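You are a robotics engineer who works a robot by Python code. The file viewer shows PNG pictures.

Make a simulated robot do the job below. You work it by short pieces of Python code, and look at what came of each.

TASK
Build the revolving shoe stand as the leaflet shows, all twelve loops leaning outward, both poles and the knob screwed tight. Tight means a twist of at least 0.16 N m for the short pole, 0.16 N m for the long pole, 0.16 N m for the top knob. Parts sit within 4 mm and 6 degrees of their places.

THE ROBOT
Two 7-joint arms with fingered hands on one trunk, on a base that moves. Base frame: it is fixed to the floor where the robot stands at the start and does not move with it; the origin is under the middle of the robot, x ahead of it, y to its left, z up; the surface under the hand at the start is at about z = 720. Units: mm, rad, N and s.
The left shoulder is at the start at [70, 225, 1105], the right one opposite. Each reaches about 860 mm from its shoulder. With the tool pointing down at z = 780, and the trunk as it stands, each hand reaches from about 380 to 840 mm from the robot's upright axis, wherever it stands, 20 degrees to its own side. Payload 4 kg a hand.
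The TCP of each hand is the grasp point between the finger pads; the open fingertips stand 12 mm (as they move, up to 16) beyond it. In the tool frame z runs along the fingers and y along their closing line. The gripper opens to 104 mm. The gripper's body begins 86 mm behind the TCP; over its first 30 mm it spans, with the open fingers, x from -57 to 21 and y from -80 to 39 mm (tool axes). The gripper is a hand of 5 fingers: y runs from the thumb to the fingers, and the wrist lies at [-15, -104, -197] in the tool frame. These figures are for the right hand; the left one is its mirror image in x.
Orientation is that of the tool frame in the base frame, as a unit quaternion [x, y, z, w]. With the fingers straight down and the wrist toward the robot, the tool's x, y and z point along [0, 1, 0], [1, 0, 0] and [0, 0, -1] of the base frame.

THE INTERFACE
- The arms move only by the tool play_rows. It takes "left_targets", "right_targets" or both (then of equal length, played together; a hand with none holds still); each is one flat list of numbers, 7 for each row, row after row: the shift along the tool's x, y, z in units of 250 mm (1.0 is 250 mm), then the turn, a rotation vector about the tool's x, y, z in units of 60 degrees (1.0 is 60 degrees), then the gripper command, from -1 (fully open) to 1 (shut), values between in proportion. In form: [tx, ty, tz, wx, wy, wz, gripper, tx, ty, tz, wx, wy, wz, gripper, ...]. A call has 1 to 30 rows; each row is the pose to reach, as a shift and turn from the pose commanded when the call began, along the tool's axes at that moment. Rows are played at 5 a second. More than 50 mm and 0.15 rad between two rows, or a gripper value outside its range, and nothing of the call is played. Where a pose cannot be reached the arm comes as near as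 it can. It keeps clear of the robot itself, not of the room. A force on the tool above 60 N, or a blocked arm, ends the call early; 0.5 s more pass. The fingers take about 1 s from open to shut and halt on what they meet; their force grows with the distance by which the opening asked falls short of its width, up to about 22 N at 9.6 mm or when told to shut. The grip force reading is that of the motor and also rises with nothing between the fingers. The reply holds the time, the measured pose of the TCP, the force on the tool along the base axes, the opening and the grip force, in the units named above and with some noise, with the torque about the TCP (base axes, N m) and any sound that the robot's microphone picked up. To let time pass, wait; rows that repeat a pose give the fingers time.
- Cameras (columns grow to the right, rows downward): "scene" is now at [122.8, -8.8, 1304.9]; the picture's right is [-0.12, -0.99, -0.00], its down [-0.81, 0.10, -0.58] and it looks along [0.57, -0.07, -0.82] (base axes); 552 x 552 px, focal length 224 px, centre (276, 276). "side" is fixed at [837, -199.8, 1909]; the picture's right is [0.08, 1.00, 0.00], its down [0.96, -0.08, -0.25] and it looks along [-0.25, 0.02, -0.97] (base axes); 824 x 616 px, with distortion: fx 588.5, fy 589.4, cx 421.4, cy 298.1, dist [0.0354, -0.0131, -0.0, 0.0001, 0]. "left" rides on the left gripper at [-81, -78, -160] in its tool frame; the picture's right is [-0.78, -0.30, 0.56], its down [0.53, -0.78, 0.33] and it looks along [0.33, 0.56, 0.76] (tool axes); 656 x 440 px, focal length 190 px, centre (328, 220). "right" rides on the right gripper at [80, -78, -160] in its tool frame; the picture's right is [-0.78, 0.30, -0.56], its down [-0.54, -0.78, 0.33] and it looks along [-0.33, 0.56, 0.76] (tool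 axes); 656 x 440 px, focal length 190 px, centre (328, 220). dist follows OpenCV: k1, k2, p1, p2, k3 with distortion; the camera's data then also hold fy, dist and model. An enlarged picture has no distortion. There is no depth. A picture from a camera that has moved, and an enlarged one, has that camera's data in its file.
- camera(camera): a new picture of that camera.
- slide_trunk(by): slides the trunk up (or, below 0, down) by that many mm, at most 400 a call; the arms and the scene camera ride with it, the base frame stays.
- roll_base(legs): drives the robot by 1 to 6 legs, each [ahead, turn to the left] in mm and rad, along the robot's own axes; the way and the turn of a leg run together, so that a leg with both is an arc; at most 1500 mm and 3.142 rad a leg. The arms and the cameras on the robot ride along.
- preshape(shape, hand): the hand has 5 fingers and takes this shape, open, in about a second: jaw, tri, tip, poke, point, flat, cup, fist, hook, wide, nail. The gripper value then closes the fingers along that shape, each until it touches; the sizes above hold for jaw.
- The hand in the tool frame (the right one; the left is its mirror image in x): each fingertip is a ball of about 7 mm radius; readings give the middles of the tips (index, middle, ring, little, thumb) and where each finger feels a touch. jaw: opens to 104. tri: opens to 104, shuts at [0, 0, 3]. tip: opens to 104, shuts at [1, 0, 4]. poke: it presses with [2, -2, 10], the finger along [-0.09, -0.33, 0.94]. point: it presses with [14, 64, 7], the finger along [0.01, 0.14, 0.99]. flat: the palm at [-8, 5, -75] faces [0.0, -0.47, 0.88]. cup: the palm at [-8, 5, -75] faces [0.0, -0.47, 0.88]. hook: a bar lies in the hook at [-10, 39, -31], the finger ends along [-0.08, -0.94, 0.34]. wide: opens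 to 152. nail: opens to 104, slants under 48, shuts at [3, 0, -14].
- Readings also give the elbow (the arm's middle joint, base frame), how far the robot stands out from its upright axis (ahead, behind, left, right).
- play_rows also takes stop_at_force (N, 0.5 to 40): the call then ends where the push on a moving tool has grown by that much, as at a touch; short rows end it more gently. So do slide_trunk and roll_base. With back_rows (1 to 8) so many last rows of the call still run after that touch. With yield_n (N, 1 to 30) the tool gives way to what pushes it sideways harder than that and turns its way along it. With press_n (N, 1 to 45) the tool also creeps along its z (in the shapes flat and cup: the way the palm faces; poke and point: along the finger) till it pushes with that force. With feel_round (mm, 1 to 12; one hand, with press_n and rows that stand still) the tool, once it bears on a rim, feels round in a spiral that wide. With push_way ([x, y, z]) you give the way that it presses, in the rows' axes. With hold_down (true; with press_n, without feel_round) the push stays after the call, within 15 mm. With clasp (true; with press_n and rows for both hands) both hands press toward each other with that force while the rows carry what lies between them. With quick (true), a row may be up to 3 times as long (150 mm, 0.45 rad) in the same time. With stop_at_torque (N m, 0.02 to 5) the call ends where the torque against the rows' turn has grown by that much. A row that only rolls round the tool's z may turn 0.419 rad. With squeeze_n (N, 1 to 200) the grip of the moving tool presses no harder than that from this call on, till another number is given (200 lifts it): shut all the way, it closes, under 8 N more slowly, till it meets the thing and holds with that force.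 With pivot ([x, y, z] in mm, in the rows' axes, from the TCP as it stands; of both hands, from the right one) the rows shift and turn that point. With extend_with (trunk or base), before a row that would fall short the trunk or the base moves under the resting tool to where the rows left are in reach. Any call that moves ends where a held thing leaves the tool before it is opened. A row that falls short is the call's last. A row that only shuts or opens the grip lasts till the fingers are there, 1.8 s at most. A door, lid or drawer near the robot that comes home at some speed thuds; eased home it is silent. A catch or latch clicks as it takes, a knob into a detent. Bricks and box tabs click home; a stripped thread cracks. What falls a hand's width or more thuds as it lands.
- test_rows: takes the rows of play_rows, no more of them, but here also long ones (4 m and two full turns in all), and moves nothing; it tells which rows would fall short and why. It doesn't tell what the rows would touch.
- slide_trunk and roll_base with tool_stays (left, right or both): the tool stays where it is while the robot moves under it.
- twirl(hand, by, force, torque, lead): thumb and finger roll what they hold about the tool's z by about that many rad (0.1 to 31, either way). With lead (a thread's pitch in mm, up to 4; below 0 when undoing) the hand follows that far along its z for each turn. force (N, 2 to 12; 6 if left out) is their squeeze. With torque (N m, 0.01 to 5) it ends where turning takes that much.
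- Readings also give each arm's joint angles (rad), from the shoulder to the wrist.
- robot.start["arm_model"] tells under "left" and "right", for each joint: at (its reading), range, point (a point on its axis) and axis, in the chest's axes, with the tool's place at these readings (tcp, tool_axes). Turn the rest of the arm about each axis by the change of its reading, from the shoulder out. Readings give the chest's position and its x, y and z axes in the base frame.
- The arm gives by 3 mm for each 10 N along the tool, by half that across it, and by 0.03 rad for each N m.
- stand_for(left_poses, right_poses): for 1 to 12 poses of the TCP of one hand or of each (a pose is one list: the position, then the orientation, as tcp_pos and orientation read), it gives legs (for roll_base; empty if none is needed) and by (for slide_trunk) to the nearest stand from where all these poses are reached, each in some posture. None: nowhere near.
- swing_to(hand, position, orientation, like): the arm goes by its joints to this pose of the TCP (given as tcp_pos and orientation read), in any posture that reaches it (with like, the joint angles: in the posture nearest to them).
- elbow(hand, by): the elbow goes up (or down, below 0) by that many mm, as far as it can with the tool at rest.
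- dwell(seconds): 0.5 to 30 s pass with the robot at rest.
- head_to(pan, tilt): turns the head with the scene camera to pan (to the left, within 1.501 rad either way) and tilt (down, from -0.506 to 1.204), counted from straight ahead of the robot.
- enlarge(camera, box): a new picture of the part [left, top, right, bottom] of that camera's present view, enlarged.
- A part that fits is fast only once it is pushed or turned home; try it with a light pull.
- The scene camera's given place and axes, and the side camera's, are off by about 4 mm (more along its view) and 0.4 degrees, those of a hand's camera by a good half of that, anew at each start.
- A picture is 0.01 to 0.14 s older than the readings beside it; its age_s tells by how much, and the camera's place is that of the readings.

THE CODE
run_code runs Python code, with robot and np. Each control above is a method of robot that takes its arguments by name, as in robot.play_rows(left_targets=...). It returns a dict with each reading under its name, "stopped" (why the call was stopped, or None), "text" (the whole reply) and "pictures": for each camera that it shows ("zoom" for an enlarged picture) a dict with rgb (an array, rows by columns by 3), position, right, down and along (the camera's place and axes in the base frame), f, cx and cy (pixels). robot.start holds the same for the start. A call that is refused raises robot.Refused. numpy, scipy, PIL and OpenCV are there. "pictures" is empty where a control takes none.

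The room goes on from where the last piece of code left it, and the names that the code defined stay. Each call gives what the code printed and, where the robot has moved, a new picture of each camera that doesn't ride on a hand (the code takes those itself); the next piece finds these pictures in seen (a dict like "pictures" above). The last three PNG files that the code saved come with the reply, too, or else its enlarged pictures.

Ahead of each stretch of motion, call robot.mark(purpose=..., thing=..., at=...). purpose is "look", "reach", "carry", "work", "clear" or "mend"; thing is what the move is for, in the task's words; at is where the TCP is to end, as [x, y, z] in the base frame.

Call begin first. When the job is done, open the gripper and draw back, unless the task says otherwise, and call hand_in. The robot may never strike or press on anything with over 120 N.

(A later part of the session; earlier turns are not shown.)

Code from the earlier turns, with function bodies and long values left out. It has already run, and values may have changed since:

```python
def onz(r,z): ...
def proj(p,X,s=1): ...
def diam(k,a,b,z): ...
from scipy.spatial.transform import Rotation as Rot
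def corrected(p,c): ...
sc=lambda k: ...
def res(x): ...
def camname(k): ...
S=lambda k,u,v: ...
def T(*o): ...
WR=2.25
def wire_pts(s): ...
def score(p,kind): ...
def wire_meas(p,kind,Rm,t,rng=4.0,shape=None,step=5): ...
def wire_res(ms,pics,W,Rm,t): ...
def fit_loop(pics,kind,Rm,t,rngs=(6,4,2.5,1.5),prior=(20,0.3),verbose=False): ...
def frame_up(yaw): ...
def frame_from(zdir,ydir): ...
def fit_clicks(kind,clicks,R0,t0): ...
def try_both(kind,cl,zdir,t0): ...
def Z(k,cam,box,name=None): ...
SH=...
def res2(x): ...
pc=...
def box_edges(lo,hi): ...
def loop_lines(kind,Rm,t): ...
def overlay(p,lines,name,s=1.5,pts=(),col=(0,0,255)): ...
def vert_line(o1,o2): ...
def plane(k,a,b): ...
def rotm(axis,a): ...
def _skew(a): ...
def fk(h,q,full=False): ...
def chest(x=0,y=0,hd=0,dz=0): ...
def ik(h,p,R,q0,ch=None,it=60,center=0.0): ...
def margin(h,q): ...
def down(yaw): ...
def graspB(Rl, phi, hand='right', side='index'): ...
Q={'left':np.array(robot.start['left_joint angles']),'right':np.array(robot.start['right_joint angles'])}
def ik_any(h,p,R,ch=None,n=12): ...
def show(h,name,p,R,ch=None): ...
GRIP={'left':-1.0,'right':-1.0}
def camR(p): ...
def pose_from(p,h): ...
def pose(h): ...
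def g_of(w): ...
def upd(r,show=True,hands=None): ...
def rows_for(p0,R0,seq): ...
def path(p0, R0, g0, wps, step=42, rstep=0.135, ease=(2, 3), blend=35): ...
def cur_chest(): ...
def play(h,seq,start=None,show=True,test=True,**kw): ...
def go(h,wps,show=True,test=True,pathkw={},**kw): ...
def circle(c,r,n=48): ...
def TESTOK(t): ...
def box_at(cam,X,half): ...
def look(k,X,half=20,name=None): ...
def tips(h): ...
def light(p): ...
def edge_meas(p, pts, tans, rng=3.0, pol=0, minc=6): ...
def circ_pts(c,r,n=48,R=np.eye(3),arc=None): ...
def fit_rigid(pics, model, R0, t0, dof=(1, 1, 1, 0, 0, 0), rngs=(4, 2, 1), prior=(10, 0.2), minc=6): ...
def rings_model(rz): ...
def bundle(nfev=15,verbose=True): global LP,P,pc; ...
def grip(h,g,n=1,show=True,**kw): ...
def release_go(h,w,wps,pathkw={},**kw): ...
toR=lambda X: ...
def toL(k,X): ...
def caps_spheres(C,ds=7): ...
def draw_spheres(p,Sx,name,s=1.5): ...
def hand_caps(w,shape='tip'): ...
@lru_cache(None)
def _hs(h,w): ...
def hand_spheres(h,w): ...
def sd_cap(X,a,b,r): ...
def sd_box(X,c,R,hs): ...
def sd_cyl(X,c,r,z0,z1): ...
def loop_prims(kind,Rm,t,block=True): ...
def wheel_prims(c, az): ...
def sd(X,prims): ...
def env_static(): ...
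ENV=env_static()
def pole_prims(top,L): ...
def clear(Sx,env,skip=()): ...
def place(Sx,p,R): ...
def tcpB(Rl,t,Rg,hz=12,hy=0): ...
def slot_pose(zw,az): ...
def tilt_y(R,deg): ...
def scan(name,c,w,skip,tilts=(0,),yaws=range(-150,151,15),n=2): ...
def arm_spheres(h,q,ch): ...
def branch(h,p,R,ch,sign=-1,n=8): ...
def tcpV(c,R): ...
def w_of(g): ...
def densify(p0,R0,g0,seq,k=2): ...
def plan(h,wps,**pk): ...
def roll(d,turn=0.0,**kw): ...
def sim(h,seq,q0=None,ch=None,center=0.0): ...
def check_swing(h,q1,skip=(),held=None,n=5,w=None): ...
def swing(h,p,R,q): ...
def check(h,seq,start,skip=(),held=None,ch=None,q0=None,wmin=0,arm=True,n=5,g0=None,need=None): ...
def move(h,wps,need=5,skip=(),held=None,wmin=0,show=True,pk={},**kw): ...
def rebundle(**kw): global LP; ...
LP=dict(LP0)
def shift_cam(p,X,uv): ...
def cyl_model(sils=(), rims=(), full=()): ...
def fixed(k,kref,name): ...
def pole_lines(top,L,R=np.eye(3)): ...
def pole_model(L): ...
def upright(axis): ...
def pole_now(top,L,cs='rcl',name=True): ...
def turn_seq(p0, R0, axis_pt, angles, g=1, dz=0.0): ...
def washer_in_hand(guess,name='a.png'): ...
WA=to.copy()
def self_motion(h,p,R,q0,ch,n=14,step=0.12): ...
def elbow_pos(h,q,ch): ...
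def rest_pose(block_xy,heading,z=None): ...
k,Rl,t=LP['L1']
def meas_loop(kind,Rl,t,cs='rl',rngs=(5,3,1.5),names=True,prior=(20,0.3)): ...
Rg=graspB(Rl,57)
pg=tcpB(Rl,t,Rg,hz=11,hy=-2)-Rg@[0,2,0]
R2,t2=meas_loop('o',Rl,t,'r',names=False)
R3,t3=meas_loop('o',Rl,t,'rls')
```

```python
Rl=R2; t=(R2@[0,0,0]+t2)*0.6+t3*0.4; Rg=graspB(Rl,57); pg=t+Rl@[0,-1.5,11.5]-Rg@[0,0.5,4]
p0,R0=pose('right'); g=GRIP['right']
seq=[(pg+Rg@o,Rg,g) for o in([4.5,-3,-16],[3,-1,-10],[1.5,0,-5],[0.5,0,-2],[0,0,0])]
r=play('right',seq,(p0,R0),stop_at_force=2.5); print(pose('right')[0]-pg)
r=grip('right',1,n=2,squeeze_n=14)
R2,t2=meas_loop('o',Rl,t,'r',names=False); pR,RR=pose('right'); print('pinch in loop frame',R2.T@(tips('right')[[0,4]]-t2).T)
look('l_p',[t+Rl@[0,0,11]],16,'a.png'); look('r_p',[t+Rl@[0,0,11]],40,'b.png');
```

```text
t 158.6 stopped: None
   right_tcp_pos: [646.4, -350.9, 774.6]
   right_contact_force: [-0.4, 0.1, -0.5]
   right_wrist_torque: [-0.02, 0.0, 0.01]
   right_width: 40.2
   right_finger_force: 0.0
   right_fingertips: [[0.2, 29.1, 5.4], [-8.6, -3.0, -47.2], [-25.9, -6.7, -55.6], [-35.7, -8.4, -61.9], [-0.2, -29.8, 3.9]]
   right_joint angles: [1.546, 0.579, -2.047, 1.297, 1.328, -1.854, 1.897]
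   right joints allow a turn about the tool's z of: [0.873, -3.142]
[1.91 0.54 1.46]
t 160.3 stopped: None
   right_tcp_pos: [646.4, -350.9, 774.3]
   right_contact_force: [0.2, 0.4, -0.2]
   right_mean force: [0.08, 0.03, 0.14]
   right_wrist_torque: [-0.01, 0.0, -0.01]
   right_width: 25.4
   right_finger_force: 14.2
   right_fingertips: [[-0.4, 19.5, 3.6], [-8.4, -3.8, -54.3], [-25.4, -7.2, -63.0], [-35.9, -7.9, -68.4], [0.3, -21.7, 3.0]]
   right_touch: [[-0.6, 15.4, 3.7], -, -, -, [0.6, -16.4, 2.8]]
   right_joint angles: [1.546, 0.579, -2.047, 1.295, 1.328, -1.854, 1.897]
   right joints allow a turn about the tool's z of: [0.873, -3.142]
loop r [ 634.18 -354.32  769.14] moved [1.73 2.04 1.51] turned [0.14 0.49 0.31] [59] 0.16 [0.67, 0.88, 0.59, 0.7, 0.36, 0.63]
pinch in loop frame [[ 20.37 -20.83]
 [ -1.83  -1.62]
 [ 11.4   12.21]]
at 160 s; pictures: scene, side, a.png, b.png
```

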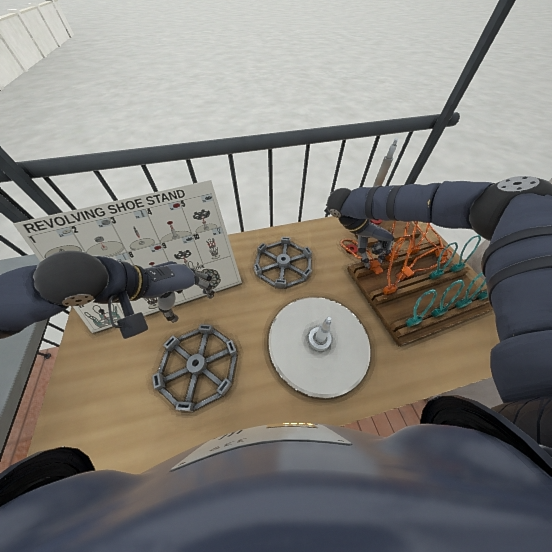

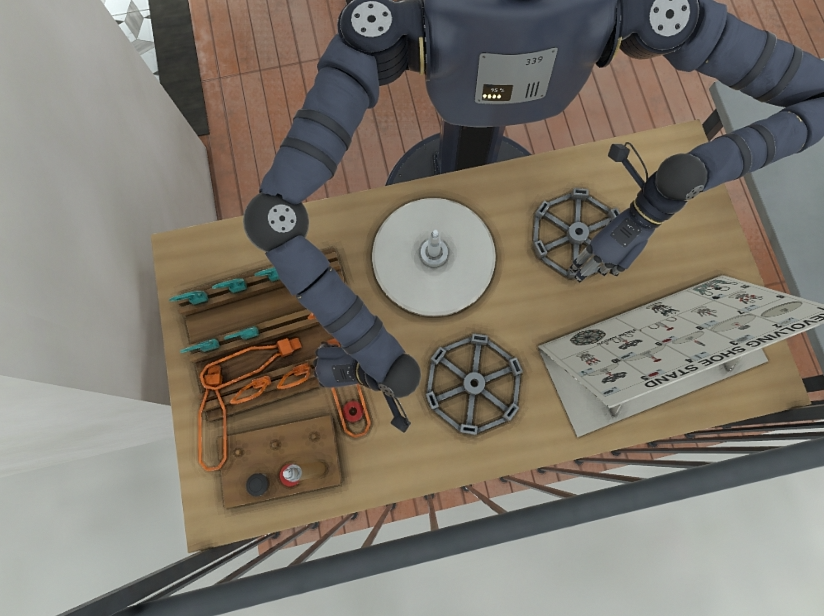

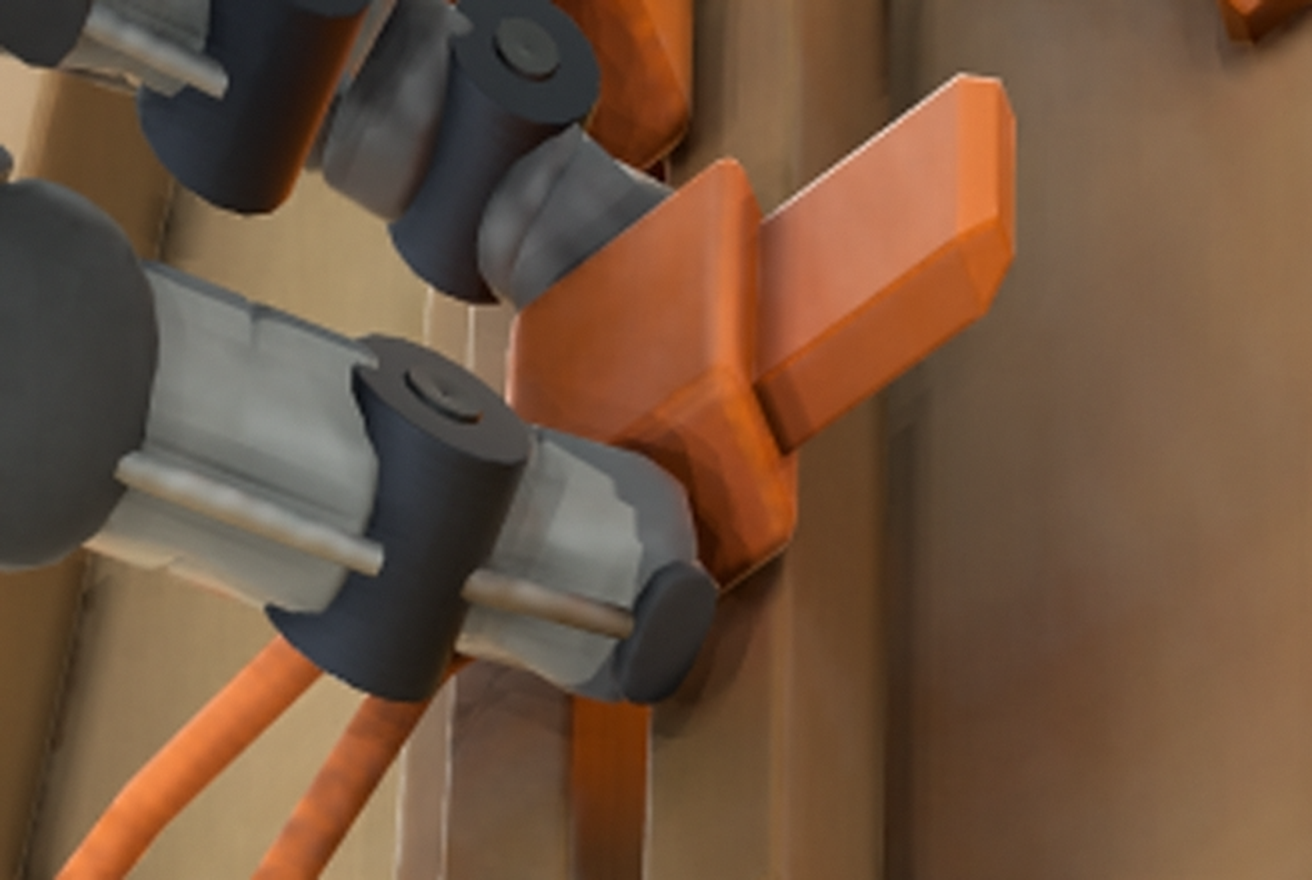

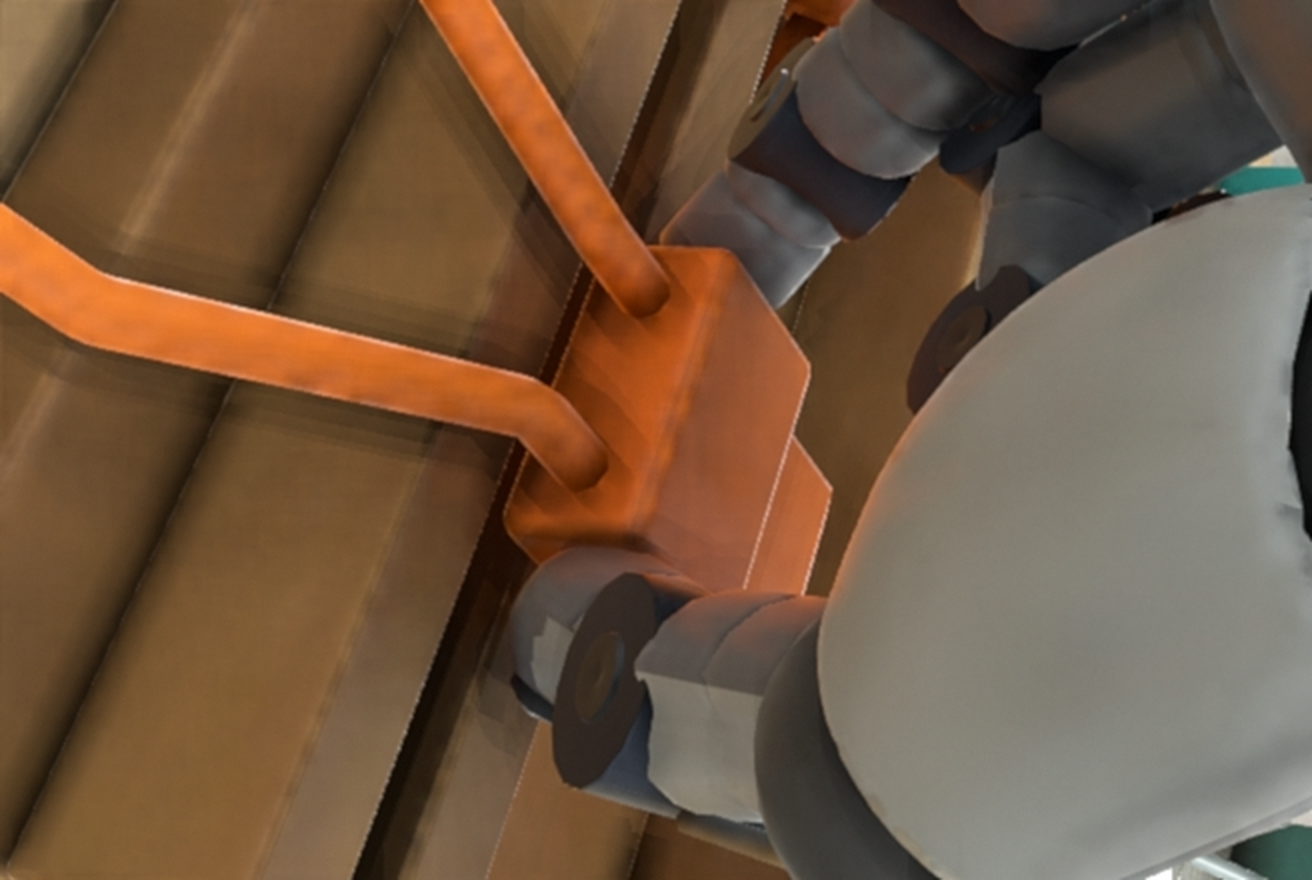

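```python
def rel(pR,RR,Rl,t): return RR.T@Rl,RR.T@(t-pR)
def tool_for(IH,Rl,t): R=Rl@IH[0].T; return t-R@IH[1],R
def held_loop(kind,IH):
    W=wire_pts(SH[kind]); C=[(W[i],W[i+1],WR) for i in range(9)]+[(np.array([-9,0,z]),np.array([9,0,z]),7) for z in(6,16)]+[(np.array([x,0,-2]),np.array([x,0,-19]),3.3) for x in(-7.3,0,7.3)]
    s=caps_spheres(C,ds=4); s[:,:3]=s[:,:3]@IH[0].T+IH[1]; return s
IH=rel(pR,RR,R2,t2); HL=held_loop('o',IH); ENV.pop('L1')
Rn,tn,inc=rest_pose((640,-252),14); pn,Rgn=tool_for(IH,Rn,tn)
robot.mark(purpose='mend',thing='orange loop that rings the fallen washer',at=pn.round().tolist())
p0,R0=pose('right')
r=move('right',[(p0+[2,4,14],None,None),(p0+[4,22,22],Rgn,None)],need=2,held=HL,wmin=26,skip=['rack','table','washerA'],pk=dict(blend=5,step=12))
pR,RR=pose('right'); R2,t2=meas_loop('o',RR@IH[0],pR+RR@IH[1],'rl',rngs=(10,5,2))
```

```text
6 rows; ik err 0.0 margin 0.14 j 6 | ['hand-O2:7.1@0', 'held-board:20.0@0', 'hand-O1:40.0@5', 'held-O2:41.2@0', 'arm-O1:46.3@0'] q [ 1.62  0.68 -2.01  1.55  1.25 -1.79  2.11]
t 162.0 stopped: None
   right_tcp_pos: [650.8, -330.7, 796.4]
   right_contact_force: [-0.4, -0.5, -0.7]
   right_wrist_torque: [0.03, 0.01, 0.0]
   right_width: 25.4
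   right_finger_force: 13.7
   right_fingertips: [[-0.4, 19.5, 3.6], [-7.8, -1.5, -58.6], [-24.4, -4.9, -65.6], [-36.8, -4.8, -71.1], [0.3, -21.7, 3.0]]
   right_touch: [[0.1, 15.0, 3.8], -, -, -, [0.5, -15.8, 3.3]]
   right_joint angles: [1.609, 0.682, -1.998, 1.555, 1.244, -1.799, 2.112]
   right joints allow a turn about the tool's z of: [1.396, -3.665]
loop rl [ 638.25 -333.52  786.61] moved [-0.05 -0.93 -0.58] turned [-3.83 -0.52 -0.41] [60, 59] 0.22 [0.27, 0.17, 0.16, 0.1, 0.13, 0.12]
at 162 s; pictures: scene, side, a.png, b.png
```

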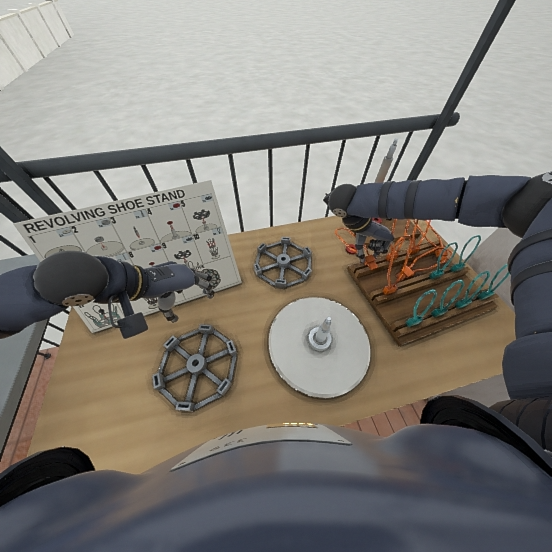

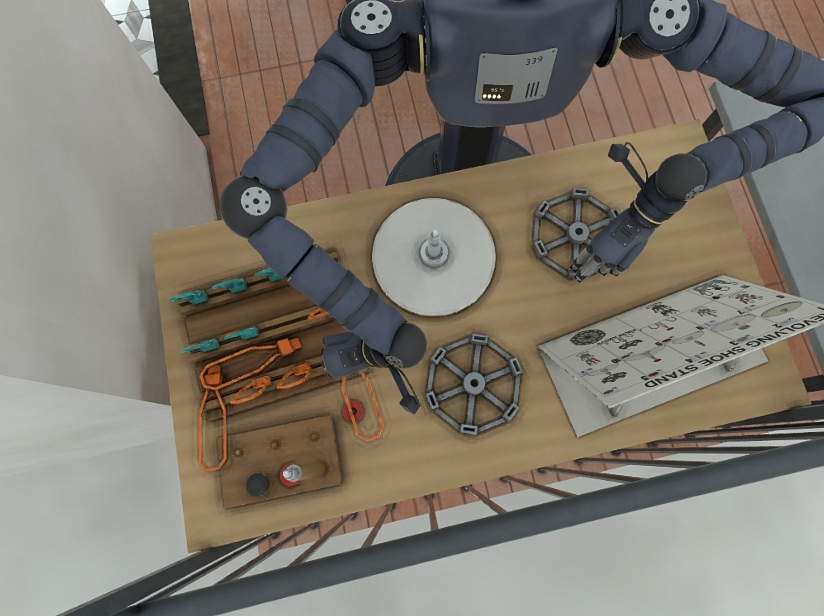

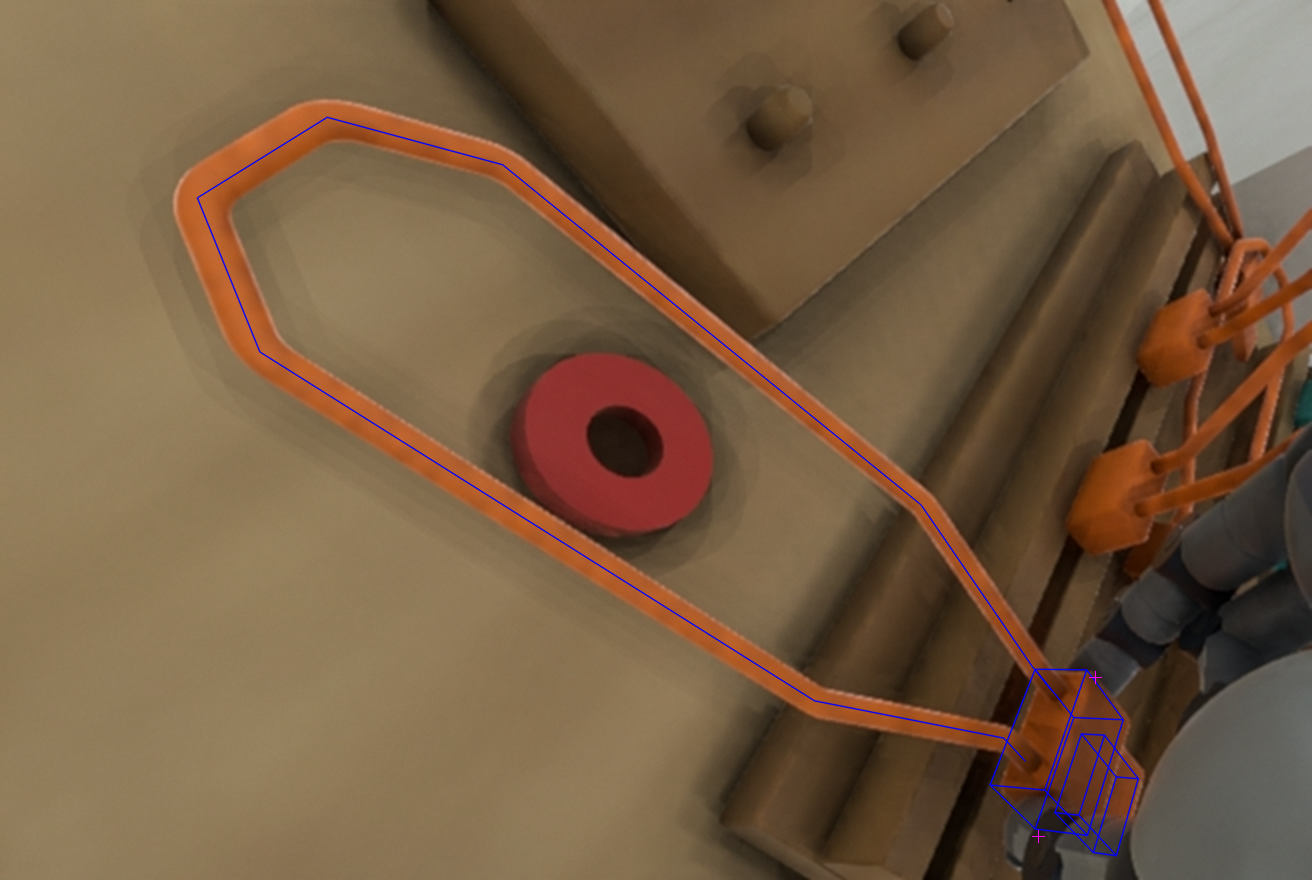

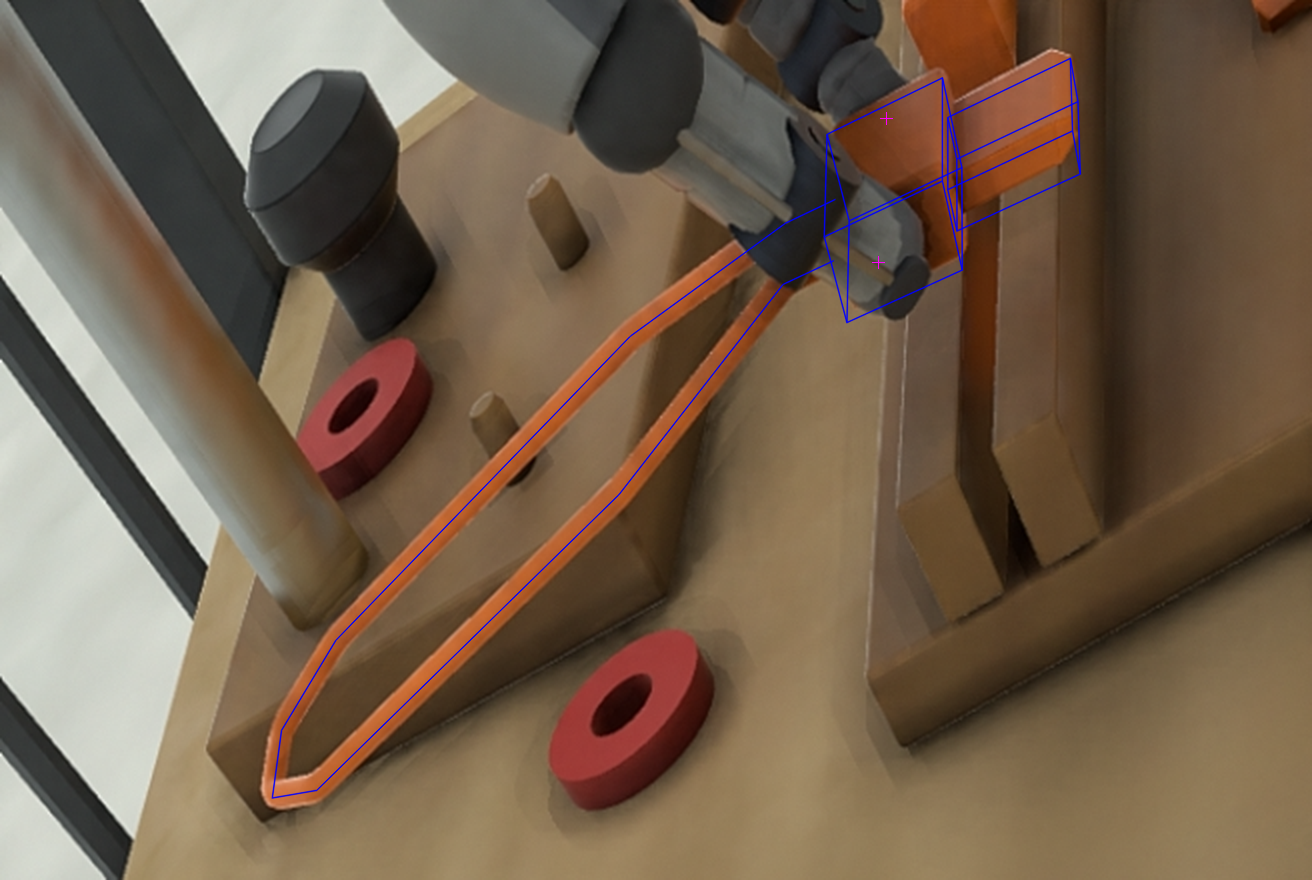

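```python
IH=rel(pR,RR,R2,t2); HL=held_loop('o',IH); pn,Rgn=tool_for(IH,Rn,tn)
r=move('right',[([pn[0],pn[1]-3,790],Rgn,None),(pn+[0,0,12],None,None)],need=2,held=HL,wmin=26,skip=['table'],pk=dict(blend=10,step=22),show=False)
pR,RR=pose('right'); R3,t3=meas_loop('o',RR@IH[0],pR+RR@IH[1],'rl',rngs=(10,5,2),names=False); print(r['clock'])
dz=t3[2]-tn[2]
r=play('right',[(pR-[0,0,z],RR,1) for z in np.linspace(3,dz+1.5,4)],(pR,RR),stop_at_force=2.5)
pR,RR=pose('right'); IH=rel(pR,RR,R3,t3+[0,0,pR[2]-(pn[2]+12)]) ; R4,t4=meas_loop('o',Rn,tn,'rl',rngs=(10,5,2))
```

```text
9 rows; ik err 0.0 margin 0.19 j 6 | ['hand-rack:12.5@7', 'held-rack:14.9@2', 'held-wheelA:18.4@8', 'hand-O2:21.1@0', 'hand-O1:39.5@0'] q [ 1.5   0.5  -1.97  1.5   1.24 -1.76  2.31]
loop rl [ 640.38 -252.61  738.35] moved [-0.25 -0.26 -0.28] turned [-0.49 -0.04 -0.14] [62, 59] 0.28 [0.31, 0.21, 0.22, 0.13, 0.16, 0.15]
164.4
t 165.7 stopped: None
   right_tcp_pos: [652.5, -249.1, 735.1]
   right_contact_force: [-0.4, -0.3, -0.4]
   right_wrist_torque: [0.01, 0.03, 0.01]
   right_width: 25.4
   right_finger_force: 14.0
   right_fingertips: [[-0.4, 19.5, 3.6], [-7.8, -1.5, -58.6], [-24.4, -4.9, -65.6], [-36.8, -4.8, -71.1], [0.3, -21.7, 3.0]]
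   right_touch: [[-0.8, 14.8, 3.9], -, -, -, [-0.5, -16.4, 2.8]]
   right_joint angles: [1.468, 0.497, -1.983, 1.487, 1.222, -1.731, 2.311]
   right joints allow a turn about the tool's z of: [1.222, -4.538]
loop rl [ 640.57 -253.71  723.78] moved [ 0.57 -1.71 -2.23] turned [ 0.46 -0.31 -0.32] [62, 48] 0.31 [0.34, 0.25, 0.2, 0.15, 0.16, 0.19]
at 166 s; pictures: scene, side, a.png, b.png
```

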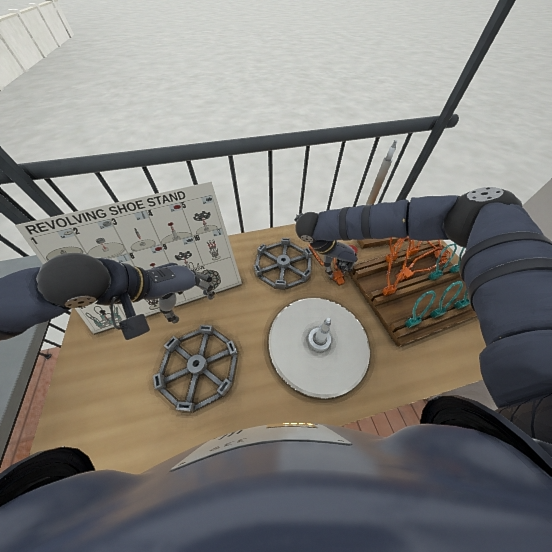

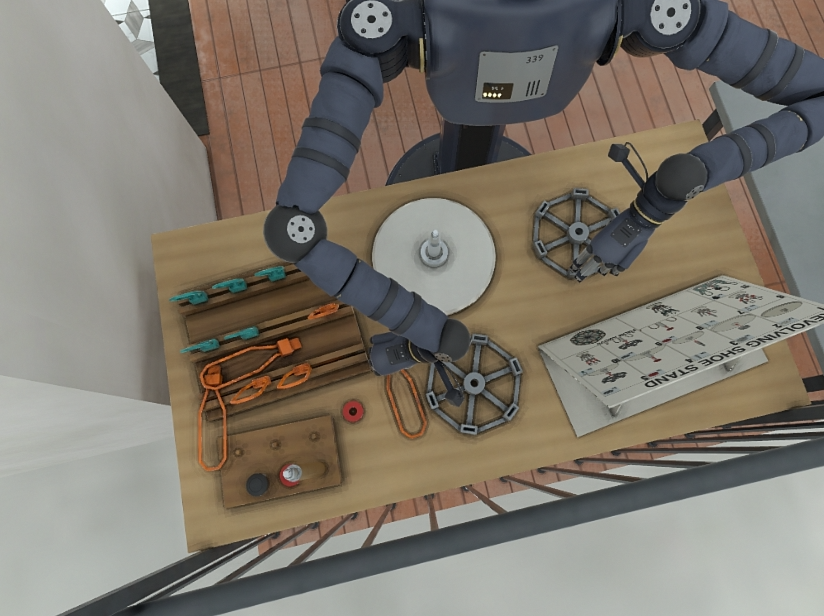

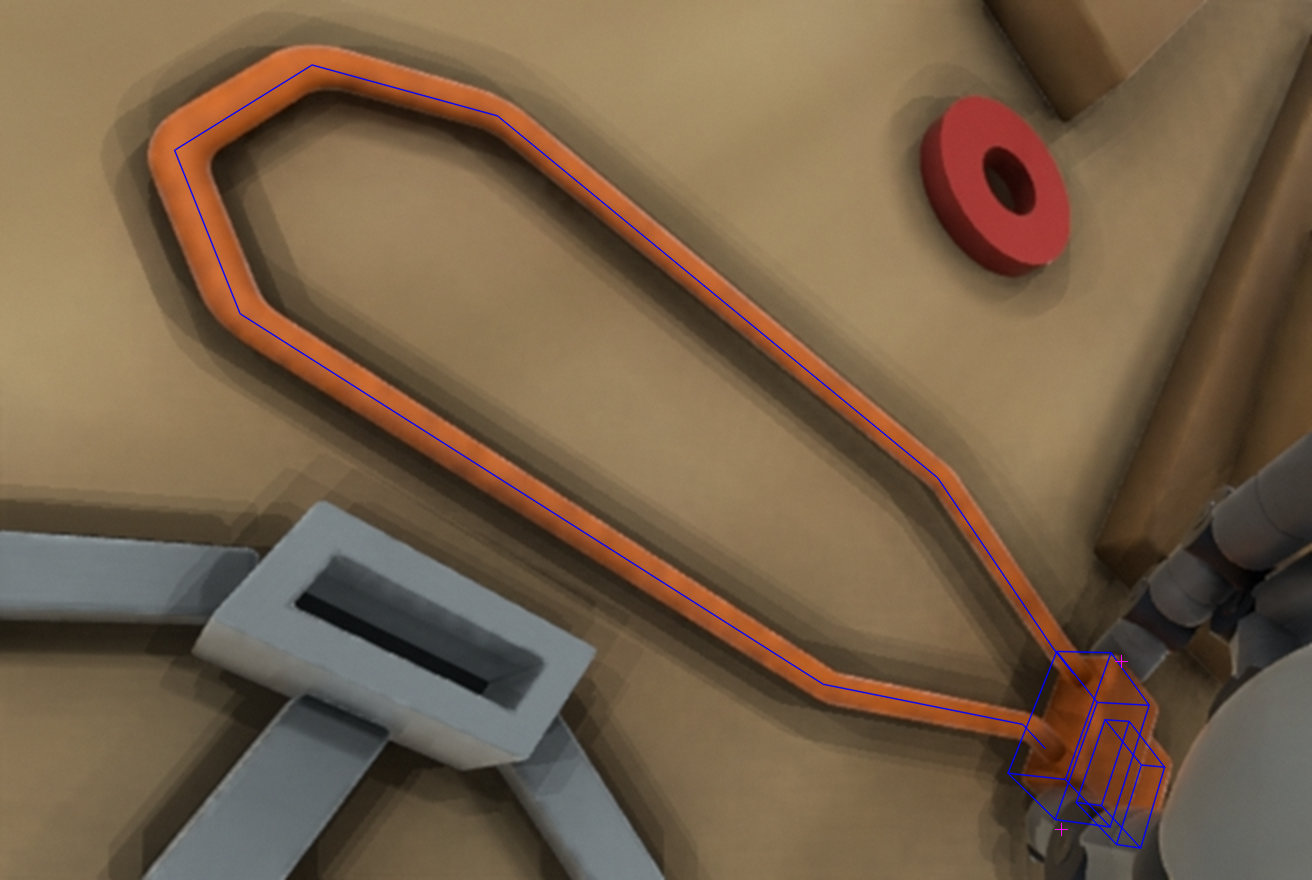

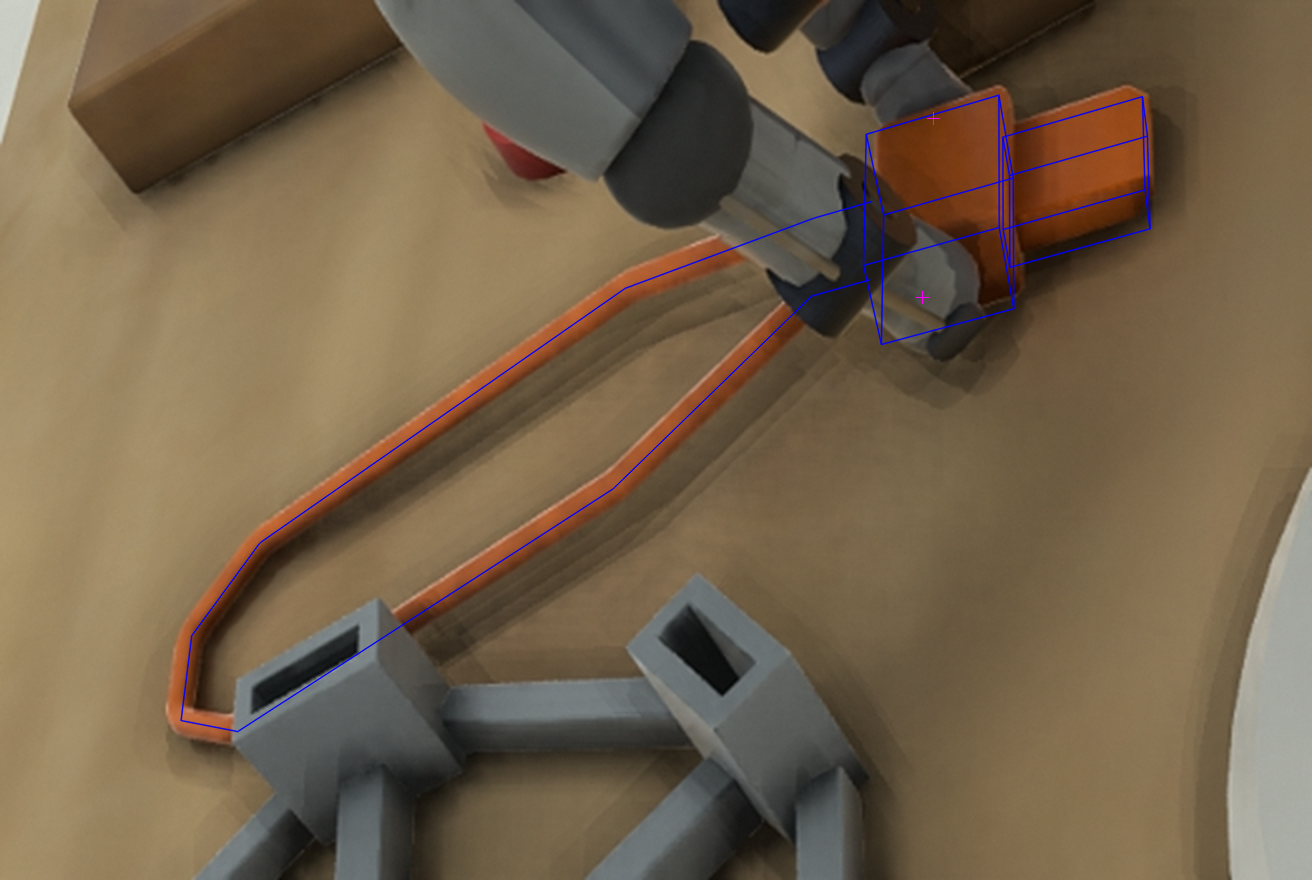

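```python
LP['L1']=('o',R4,t4); ENV['L1']=loop_prims(*LP['L1']); ch=cur_chest()
for yaw in (-75,-60,-50,-40,-30,-20):
    R=down(yaw); p=tcpV(WA+[0,0,1],R); q,e=ik('right',p,R,Q['right'],ch)
    print(yaw,clear(place(hand_spheres('right',52),p,R),ENV,['table','washerA'])[:3],clear(arm_spheres('right',q,ch),ENV)[0],q)
keep={'r':dict(pc['r_p']),'l':dict(pc['l_p']),'pose':(R4,t4)}
```

```text
-75 [(-4.8, 'board'), (27.3, 'pegs'), (32.4, 'L1')] (26.0, 'O1') [ 1.46  0.6  -1.99  1.28  1.03 -1.42  2.19]
-60 [(-1.2, 'board'), (26.8, 'pegs'), (33.5, 'L1')] (16.2, 'O1') [ 1.49  0.68 -2.03  1.4   0.93 -1.29  2.05]
-50 [(2.6, 'board'), (29.9, 'pegs'), (35.6, 'L1')] (9.2, 'O1') [ 1.5   0.73 -2.05  1.46  0.87 -1.19  1.94]
-40 [(7.4, 'board'), (35.1, 'pegs'), (39.2, 'O2')] (-0.0, 'O1') [ 1.52  0.77 -2.07  1.5   0.82 -1.07  1.83]
-30 [(13.0, 'board'), (34.0, 'O1'), (34.9, 'O2')] (-9.3, 'O1') [ 1.53  0.82 -2.1   1.53  0.78 -0.95  1.7 ]
-20 [(16.2, 'board'), (19.4, 'O1'), (28.5, 'O2')] (-15.1, 'O1') [ 1.55  0.86 -2.12  1.54  0.78 -0.81  1.55]
at 166 s; pictures: none, as the robot has not moved
```

```python
Rw=tilt_y(down(-42),-8); pw=tcpV(WA,Rw); p0,R0=pose('right')
w1=[(p0+[6,6,45],None,None),(pw+[-5,10,70],Rw,None)]
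seq=[(p0-[0,0,1],R0,1),(p0-[0,0,1],R0,g_of(42))]+path(p0,R0,g_of(42),w1,blend=15,step=32)
q1=check('right',seq[2:],(p0,R0),['L1','table'],g0=g_of(42),need=3)
print(clear(place(hand_spheres('right',104),w1[-1][0],Rw),ENV)[:2])
robot.mark(purpose='mend',thing='red washer',at=pw.round().tolist())
r=play('right',seq,(p0,R0),show=False)
upd(robot.preshape(shape='nail',hand='right'),True,['right']); GRIP['right']=-1.0
r=move('right',[(pw+[0,0,40],Rw,g_of(60)),(pw+[0,0,24],Rw,g_of(50))],need=3,pk=dict(blend=6,step=14))
wm=cyl_model(full=[(20,0),(8.2,0)],rims=[(20,-8.5)])
F=[look('r_p',[WA],55),look('l_p',[WA,WA+[0,0,30]],14)]
for f in ([F[0]],F): Ro,to,info=fit_rigid(f,wm,np.eye(3),WA,dof=(1,1,1,0,0,0),rngs=(4,2,1)); print(to,info)
tp=tips('right'); print(tp[[0,4]])
for p,n in zip(F,'ab'): overlay(p,circle(to,20)+circle(to,8.2),n+'.png',2,pts=tp[[0,4]])
```

```text
9 rows; ik err 0.0 margin 0.24 j 6 | ['hand-rack:9.3@0', 'hand-O2:36.7@7', 'hand-wheelA:39.4@0', 'hand-washerA:54.2@5', 'hand-board:56.4@8'] q [ 1.64  0.73 -2.03  1.55  0.96 -1.33  1.7 ]
[(36.7, 'O2'), (46.0, 'pegs')]
t 170.1 stopped: None
   right_tcp_pos: [746.8, -320.0, 801.7]
   right_contact_force: [-0.5, -0.2, 0.6]
   right_wrist_torque: [-0.01, -0.03, -0.03]
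   right_width: 97.4
   right_finger_force: 0.0
   right_fingertips: [[0.0, 56.6, 2.5], [-8.1, -3.8, -48.3], [-25.0, -6.9, -56.1], [-36.2, -9.1, -60.4], [-0.2, -58.6, 2.0]]
   right_joint angles: [1.648, 0.731, -2.026, 1.55, 0.969, -1.333, 1.702]
7 rows; ik err 0.0 margin 0.51 j 3 | ['hand-board:13.9@6', 'hand-washerA:18.8@6', 'hand-table:23.9@6', 'arm-O1:31.1@6', 'hand-O2:36.0@0'] q [ 1.56  0.7  -2.05  1.46  0.92 -1.24  1.72]
t 172.0 stopped: None
   right_tcp_pos: [753.2, -331.8, 752.0]
   right_contact_force: [-0.2, 0.5, -0.1]
   right_wrist_torque: [0.03, -0.05, 0.0]
   right_width: 53.4
   right_finger_force: 0.0
   right_fingertips: [[1.4, 30.9, -11.4], [-8.8, -4.8, -48.1], [-25.4, -7.4, -55.5], [-35.5, -8.4, -61.9], [-0.3, -33.3, -10.2]]
   right_joint angles: [1.553, 0.695, -2.056, 1.447, 0.918, -1.239, 1.726]
   right joints allow a turn about the tool's z of: [1.396, -1.047]
[ 752.84 -331.34  727.7 ] {'n': [72], 'inl': 0.93, 'med': 0.1}
[ 752.6  -333.48  724.7 ] {'n': [72, 74], 'inl': 0.88, 'med': 0.14}
[[ 779.   -350.71  763.53]
 [ 730.17 -309.    762.39]]
at 172 s; pictures: scene, side, a.png, b.png
```

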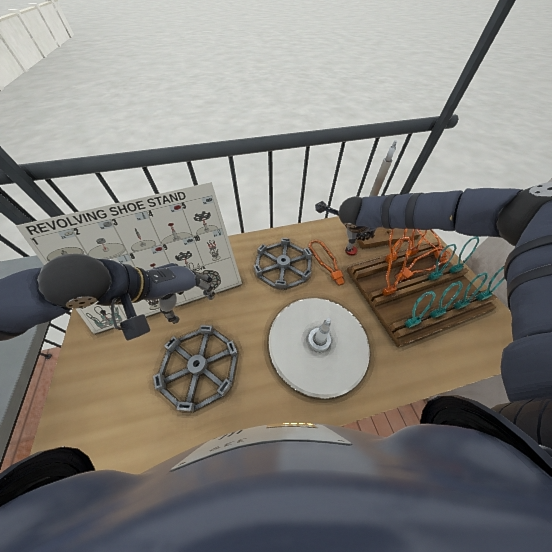

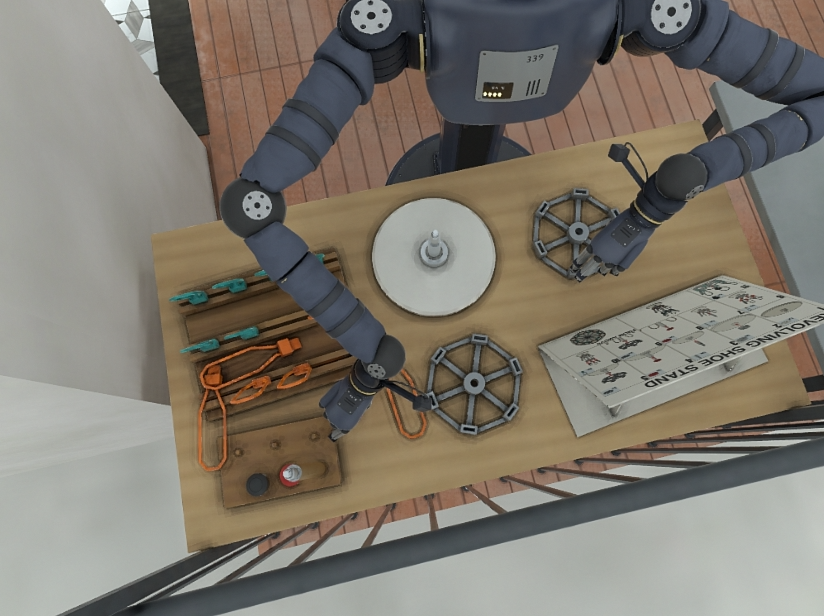

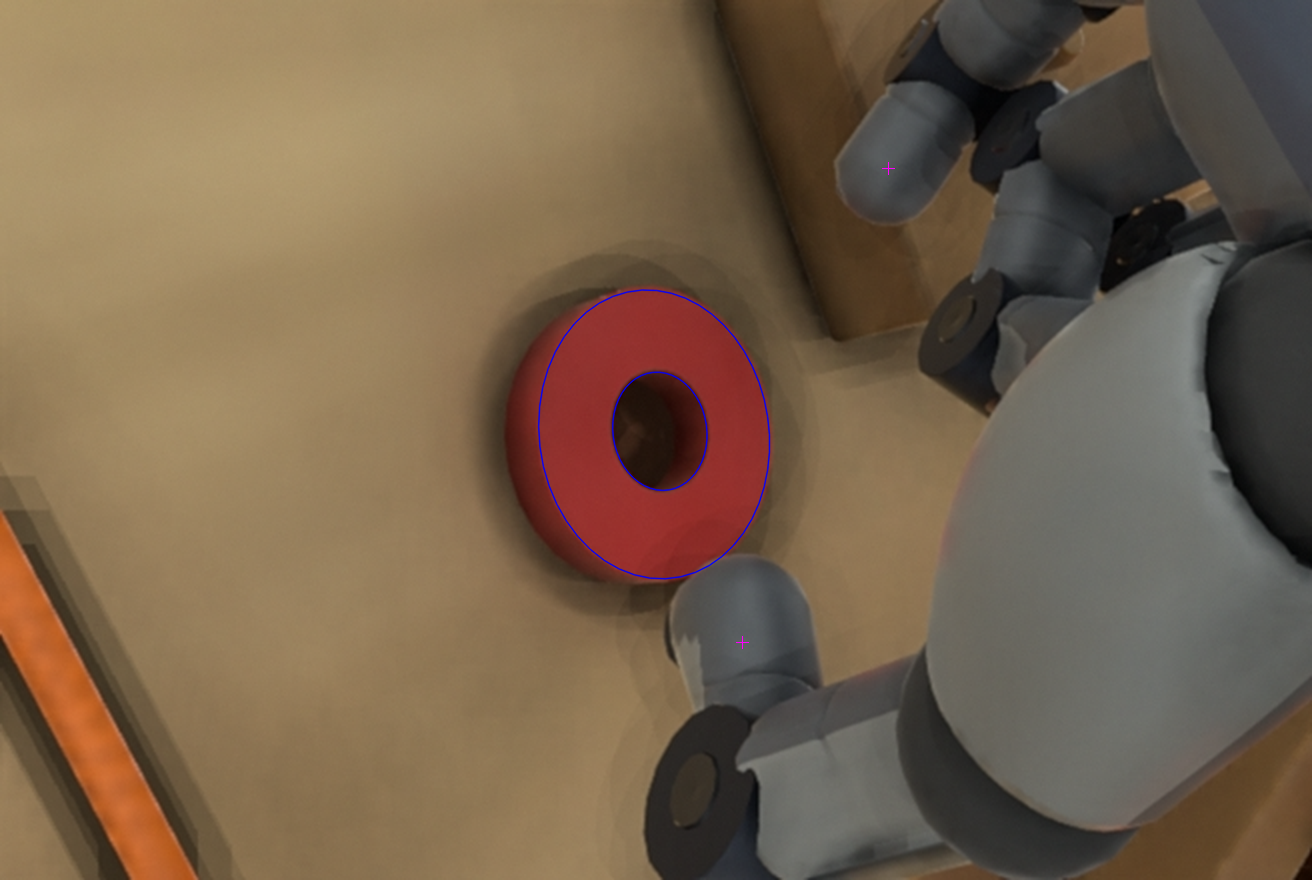

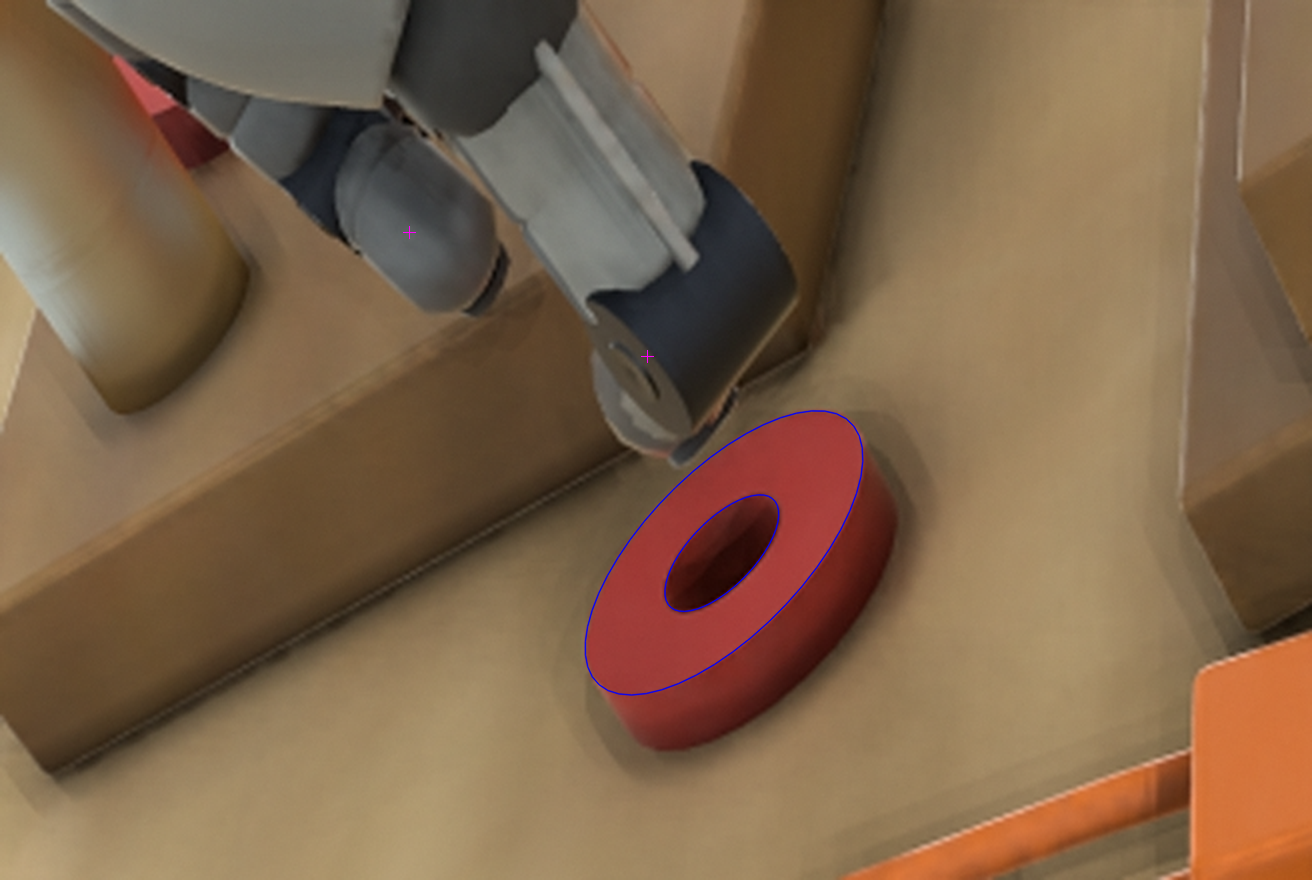

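```python
_tipcaps=hand_caps
def nail_spheres(w):
    C=_tipcaps(w); y=w/2+6
    ix=[np.array([10,30,-79.]),np.array([6,y+22,-43.]),np.array([3,y+13,-21.]),np.array([1.4,y-1,-11.])]
    C[0:3]=[(ix[0],ix[1],9),(ix[1],ix[2],8),(ix[2],ix[3],7.5)]
    th=[np.array([8,-27,-86.]),np.array([3,-(y+14),-50.]),np.array([0,-(y+18),-21.]),np.array([0,-y,-10.])]
    C[3:7]=[(th[0],(th[0]+th[1])/2,16),((th[0]+th[1])/2,th[1],13),(th[1],th[2],9),(th[2],th[3],8)]
    return caps_spheres(C)
draw_spheres(pc['l_p'],place(nail_spheres(52),*pose('right')),'a.png',2)
WA=np.array([752.7,-332.4,726.0]); p0,R0=pose('right')
for yaw in(-45,-42,-38,-34):
    for tl in(-8,-12,-16):
        R=tilt_y(down(yaw),tl); p=WA+[0,0,0.5]-R@[0.5,-1.2,-10.8]; q,e=ik('right',p,R,Q['right'],ch)
        print(yaw,tl,clear(place(nail_spheres(52),p,R),ENV,['table','washerA'])[:2],clear(arm_spheres('right',q,ch),ENV)[0])
```

```text
-45 -8 [(-0.0, 'board'), (26.5, 'pegs')] (8.5, 'O1')
-45 -12 [(0.6, 'board'), (27.1, 'L1')] (14.8, 'O1')
-45 -16 [(1.2, 'board'), (26.6, 'L1')] (21.3, 'O1')
-42 -8 [(1.8, 'board'), (29.1, 'L1')] (5.7, 'O1')
-42 -12 [(2.5, 'board'), (28.6, 'L1')] (13.2, 'O1')
-42 -16 [(3.2, 'board'), (28.1, 'L1')] (18.9, 'O1')
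-38 -8 [(4.4, 'board'), (31.5, 'L1')] (2.4, 'O1')
-38 -12 [(5.1, 'board'), (30.9, 'L1')] (9.8, 'O1')
-38 -16 [(5.8, 'board'), (30.4, 'L1')] (16.1, 'O1')
-34 -8 [(5.4, 'board'), (31.7, 'rack')] (-0.1, 'O1')
-34 -12 [(7.4, 'board'), (32.2, 'rack')] (5.9, 'O1')
-34 -16 [(8.5, 'board'), (32.7, 'rack')] (13.7, 'O1')
at 172 s; pictures: a.png
```

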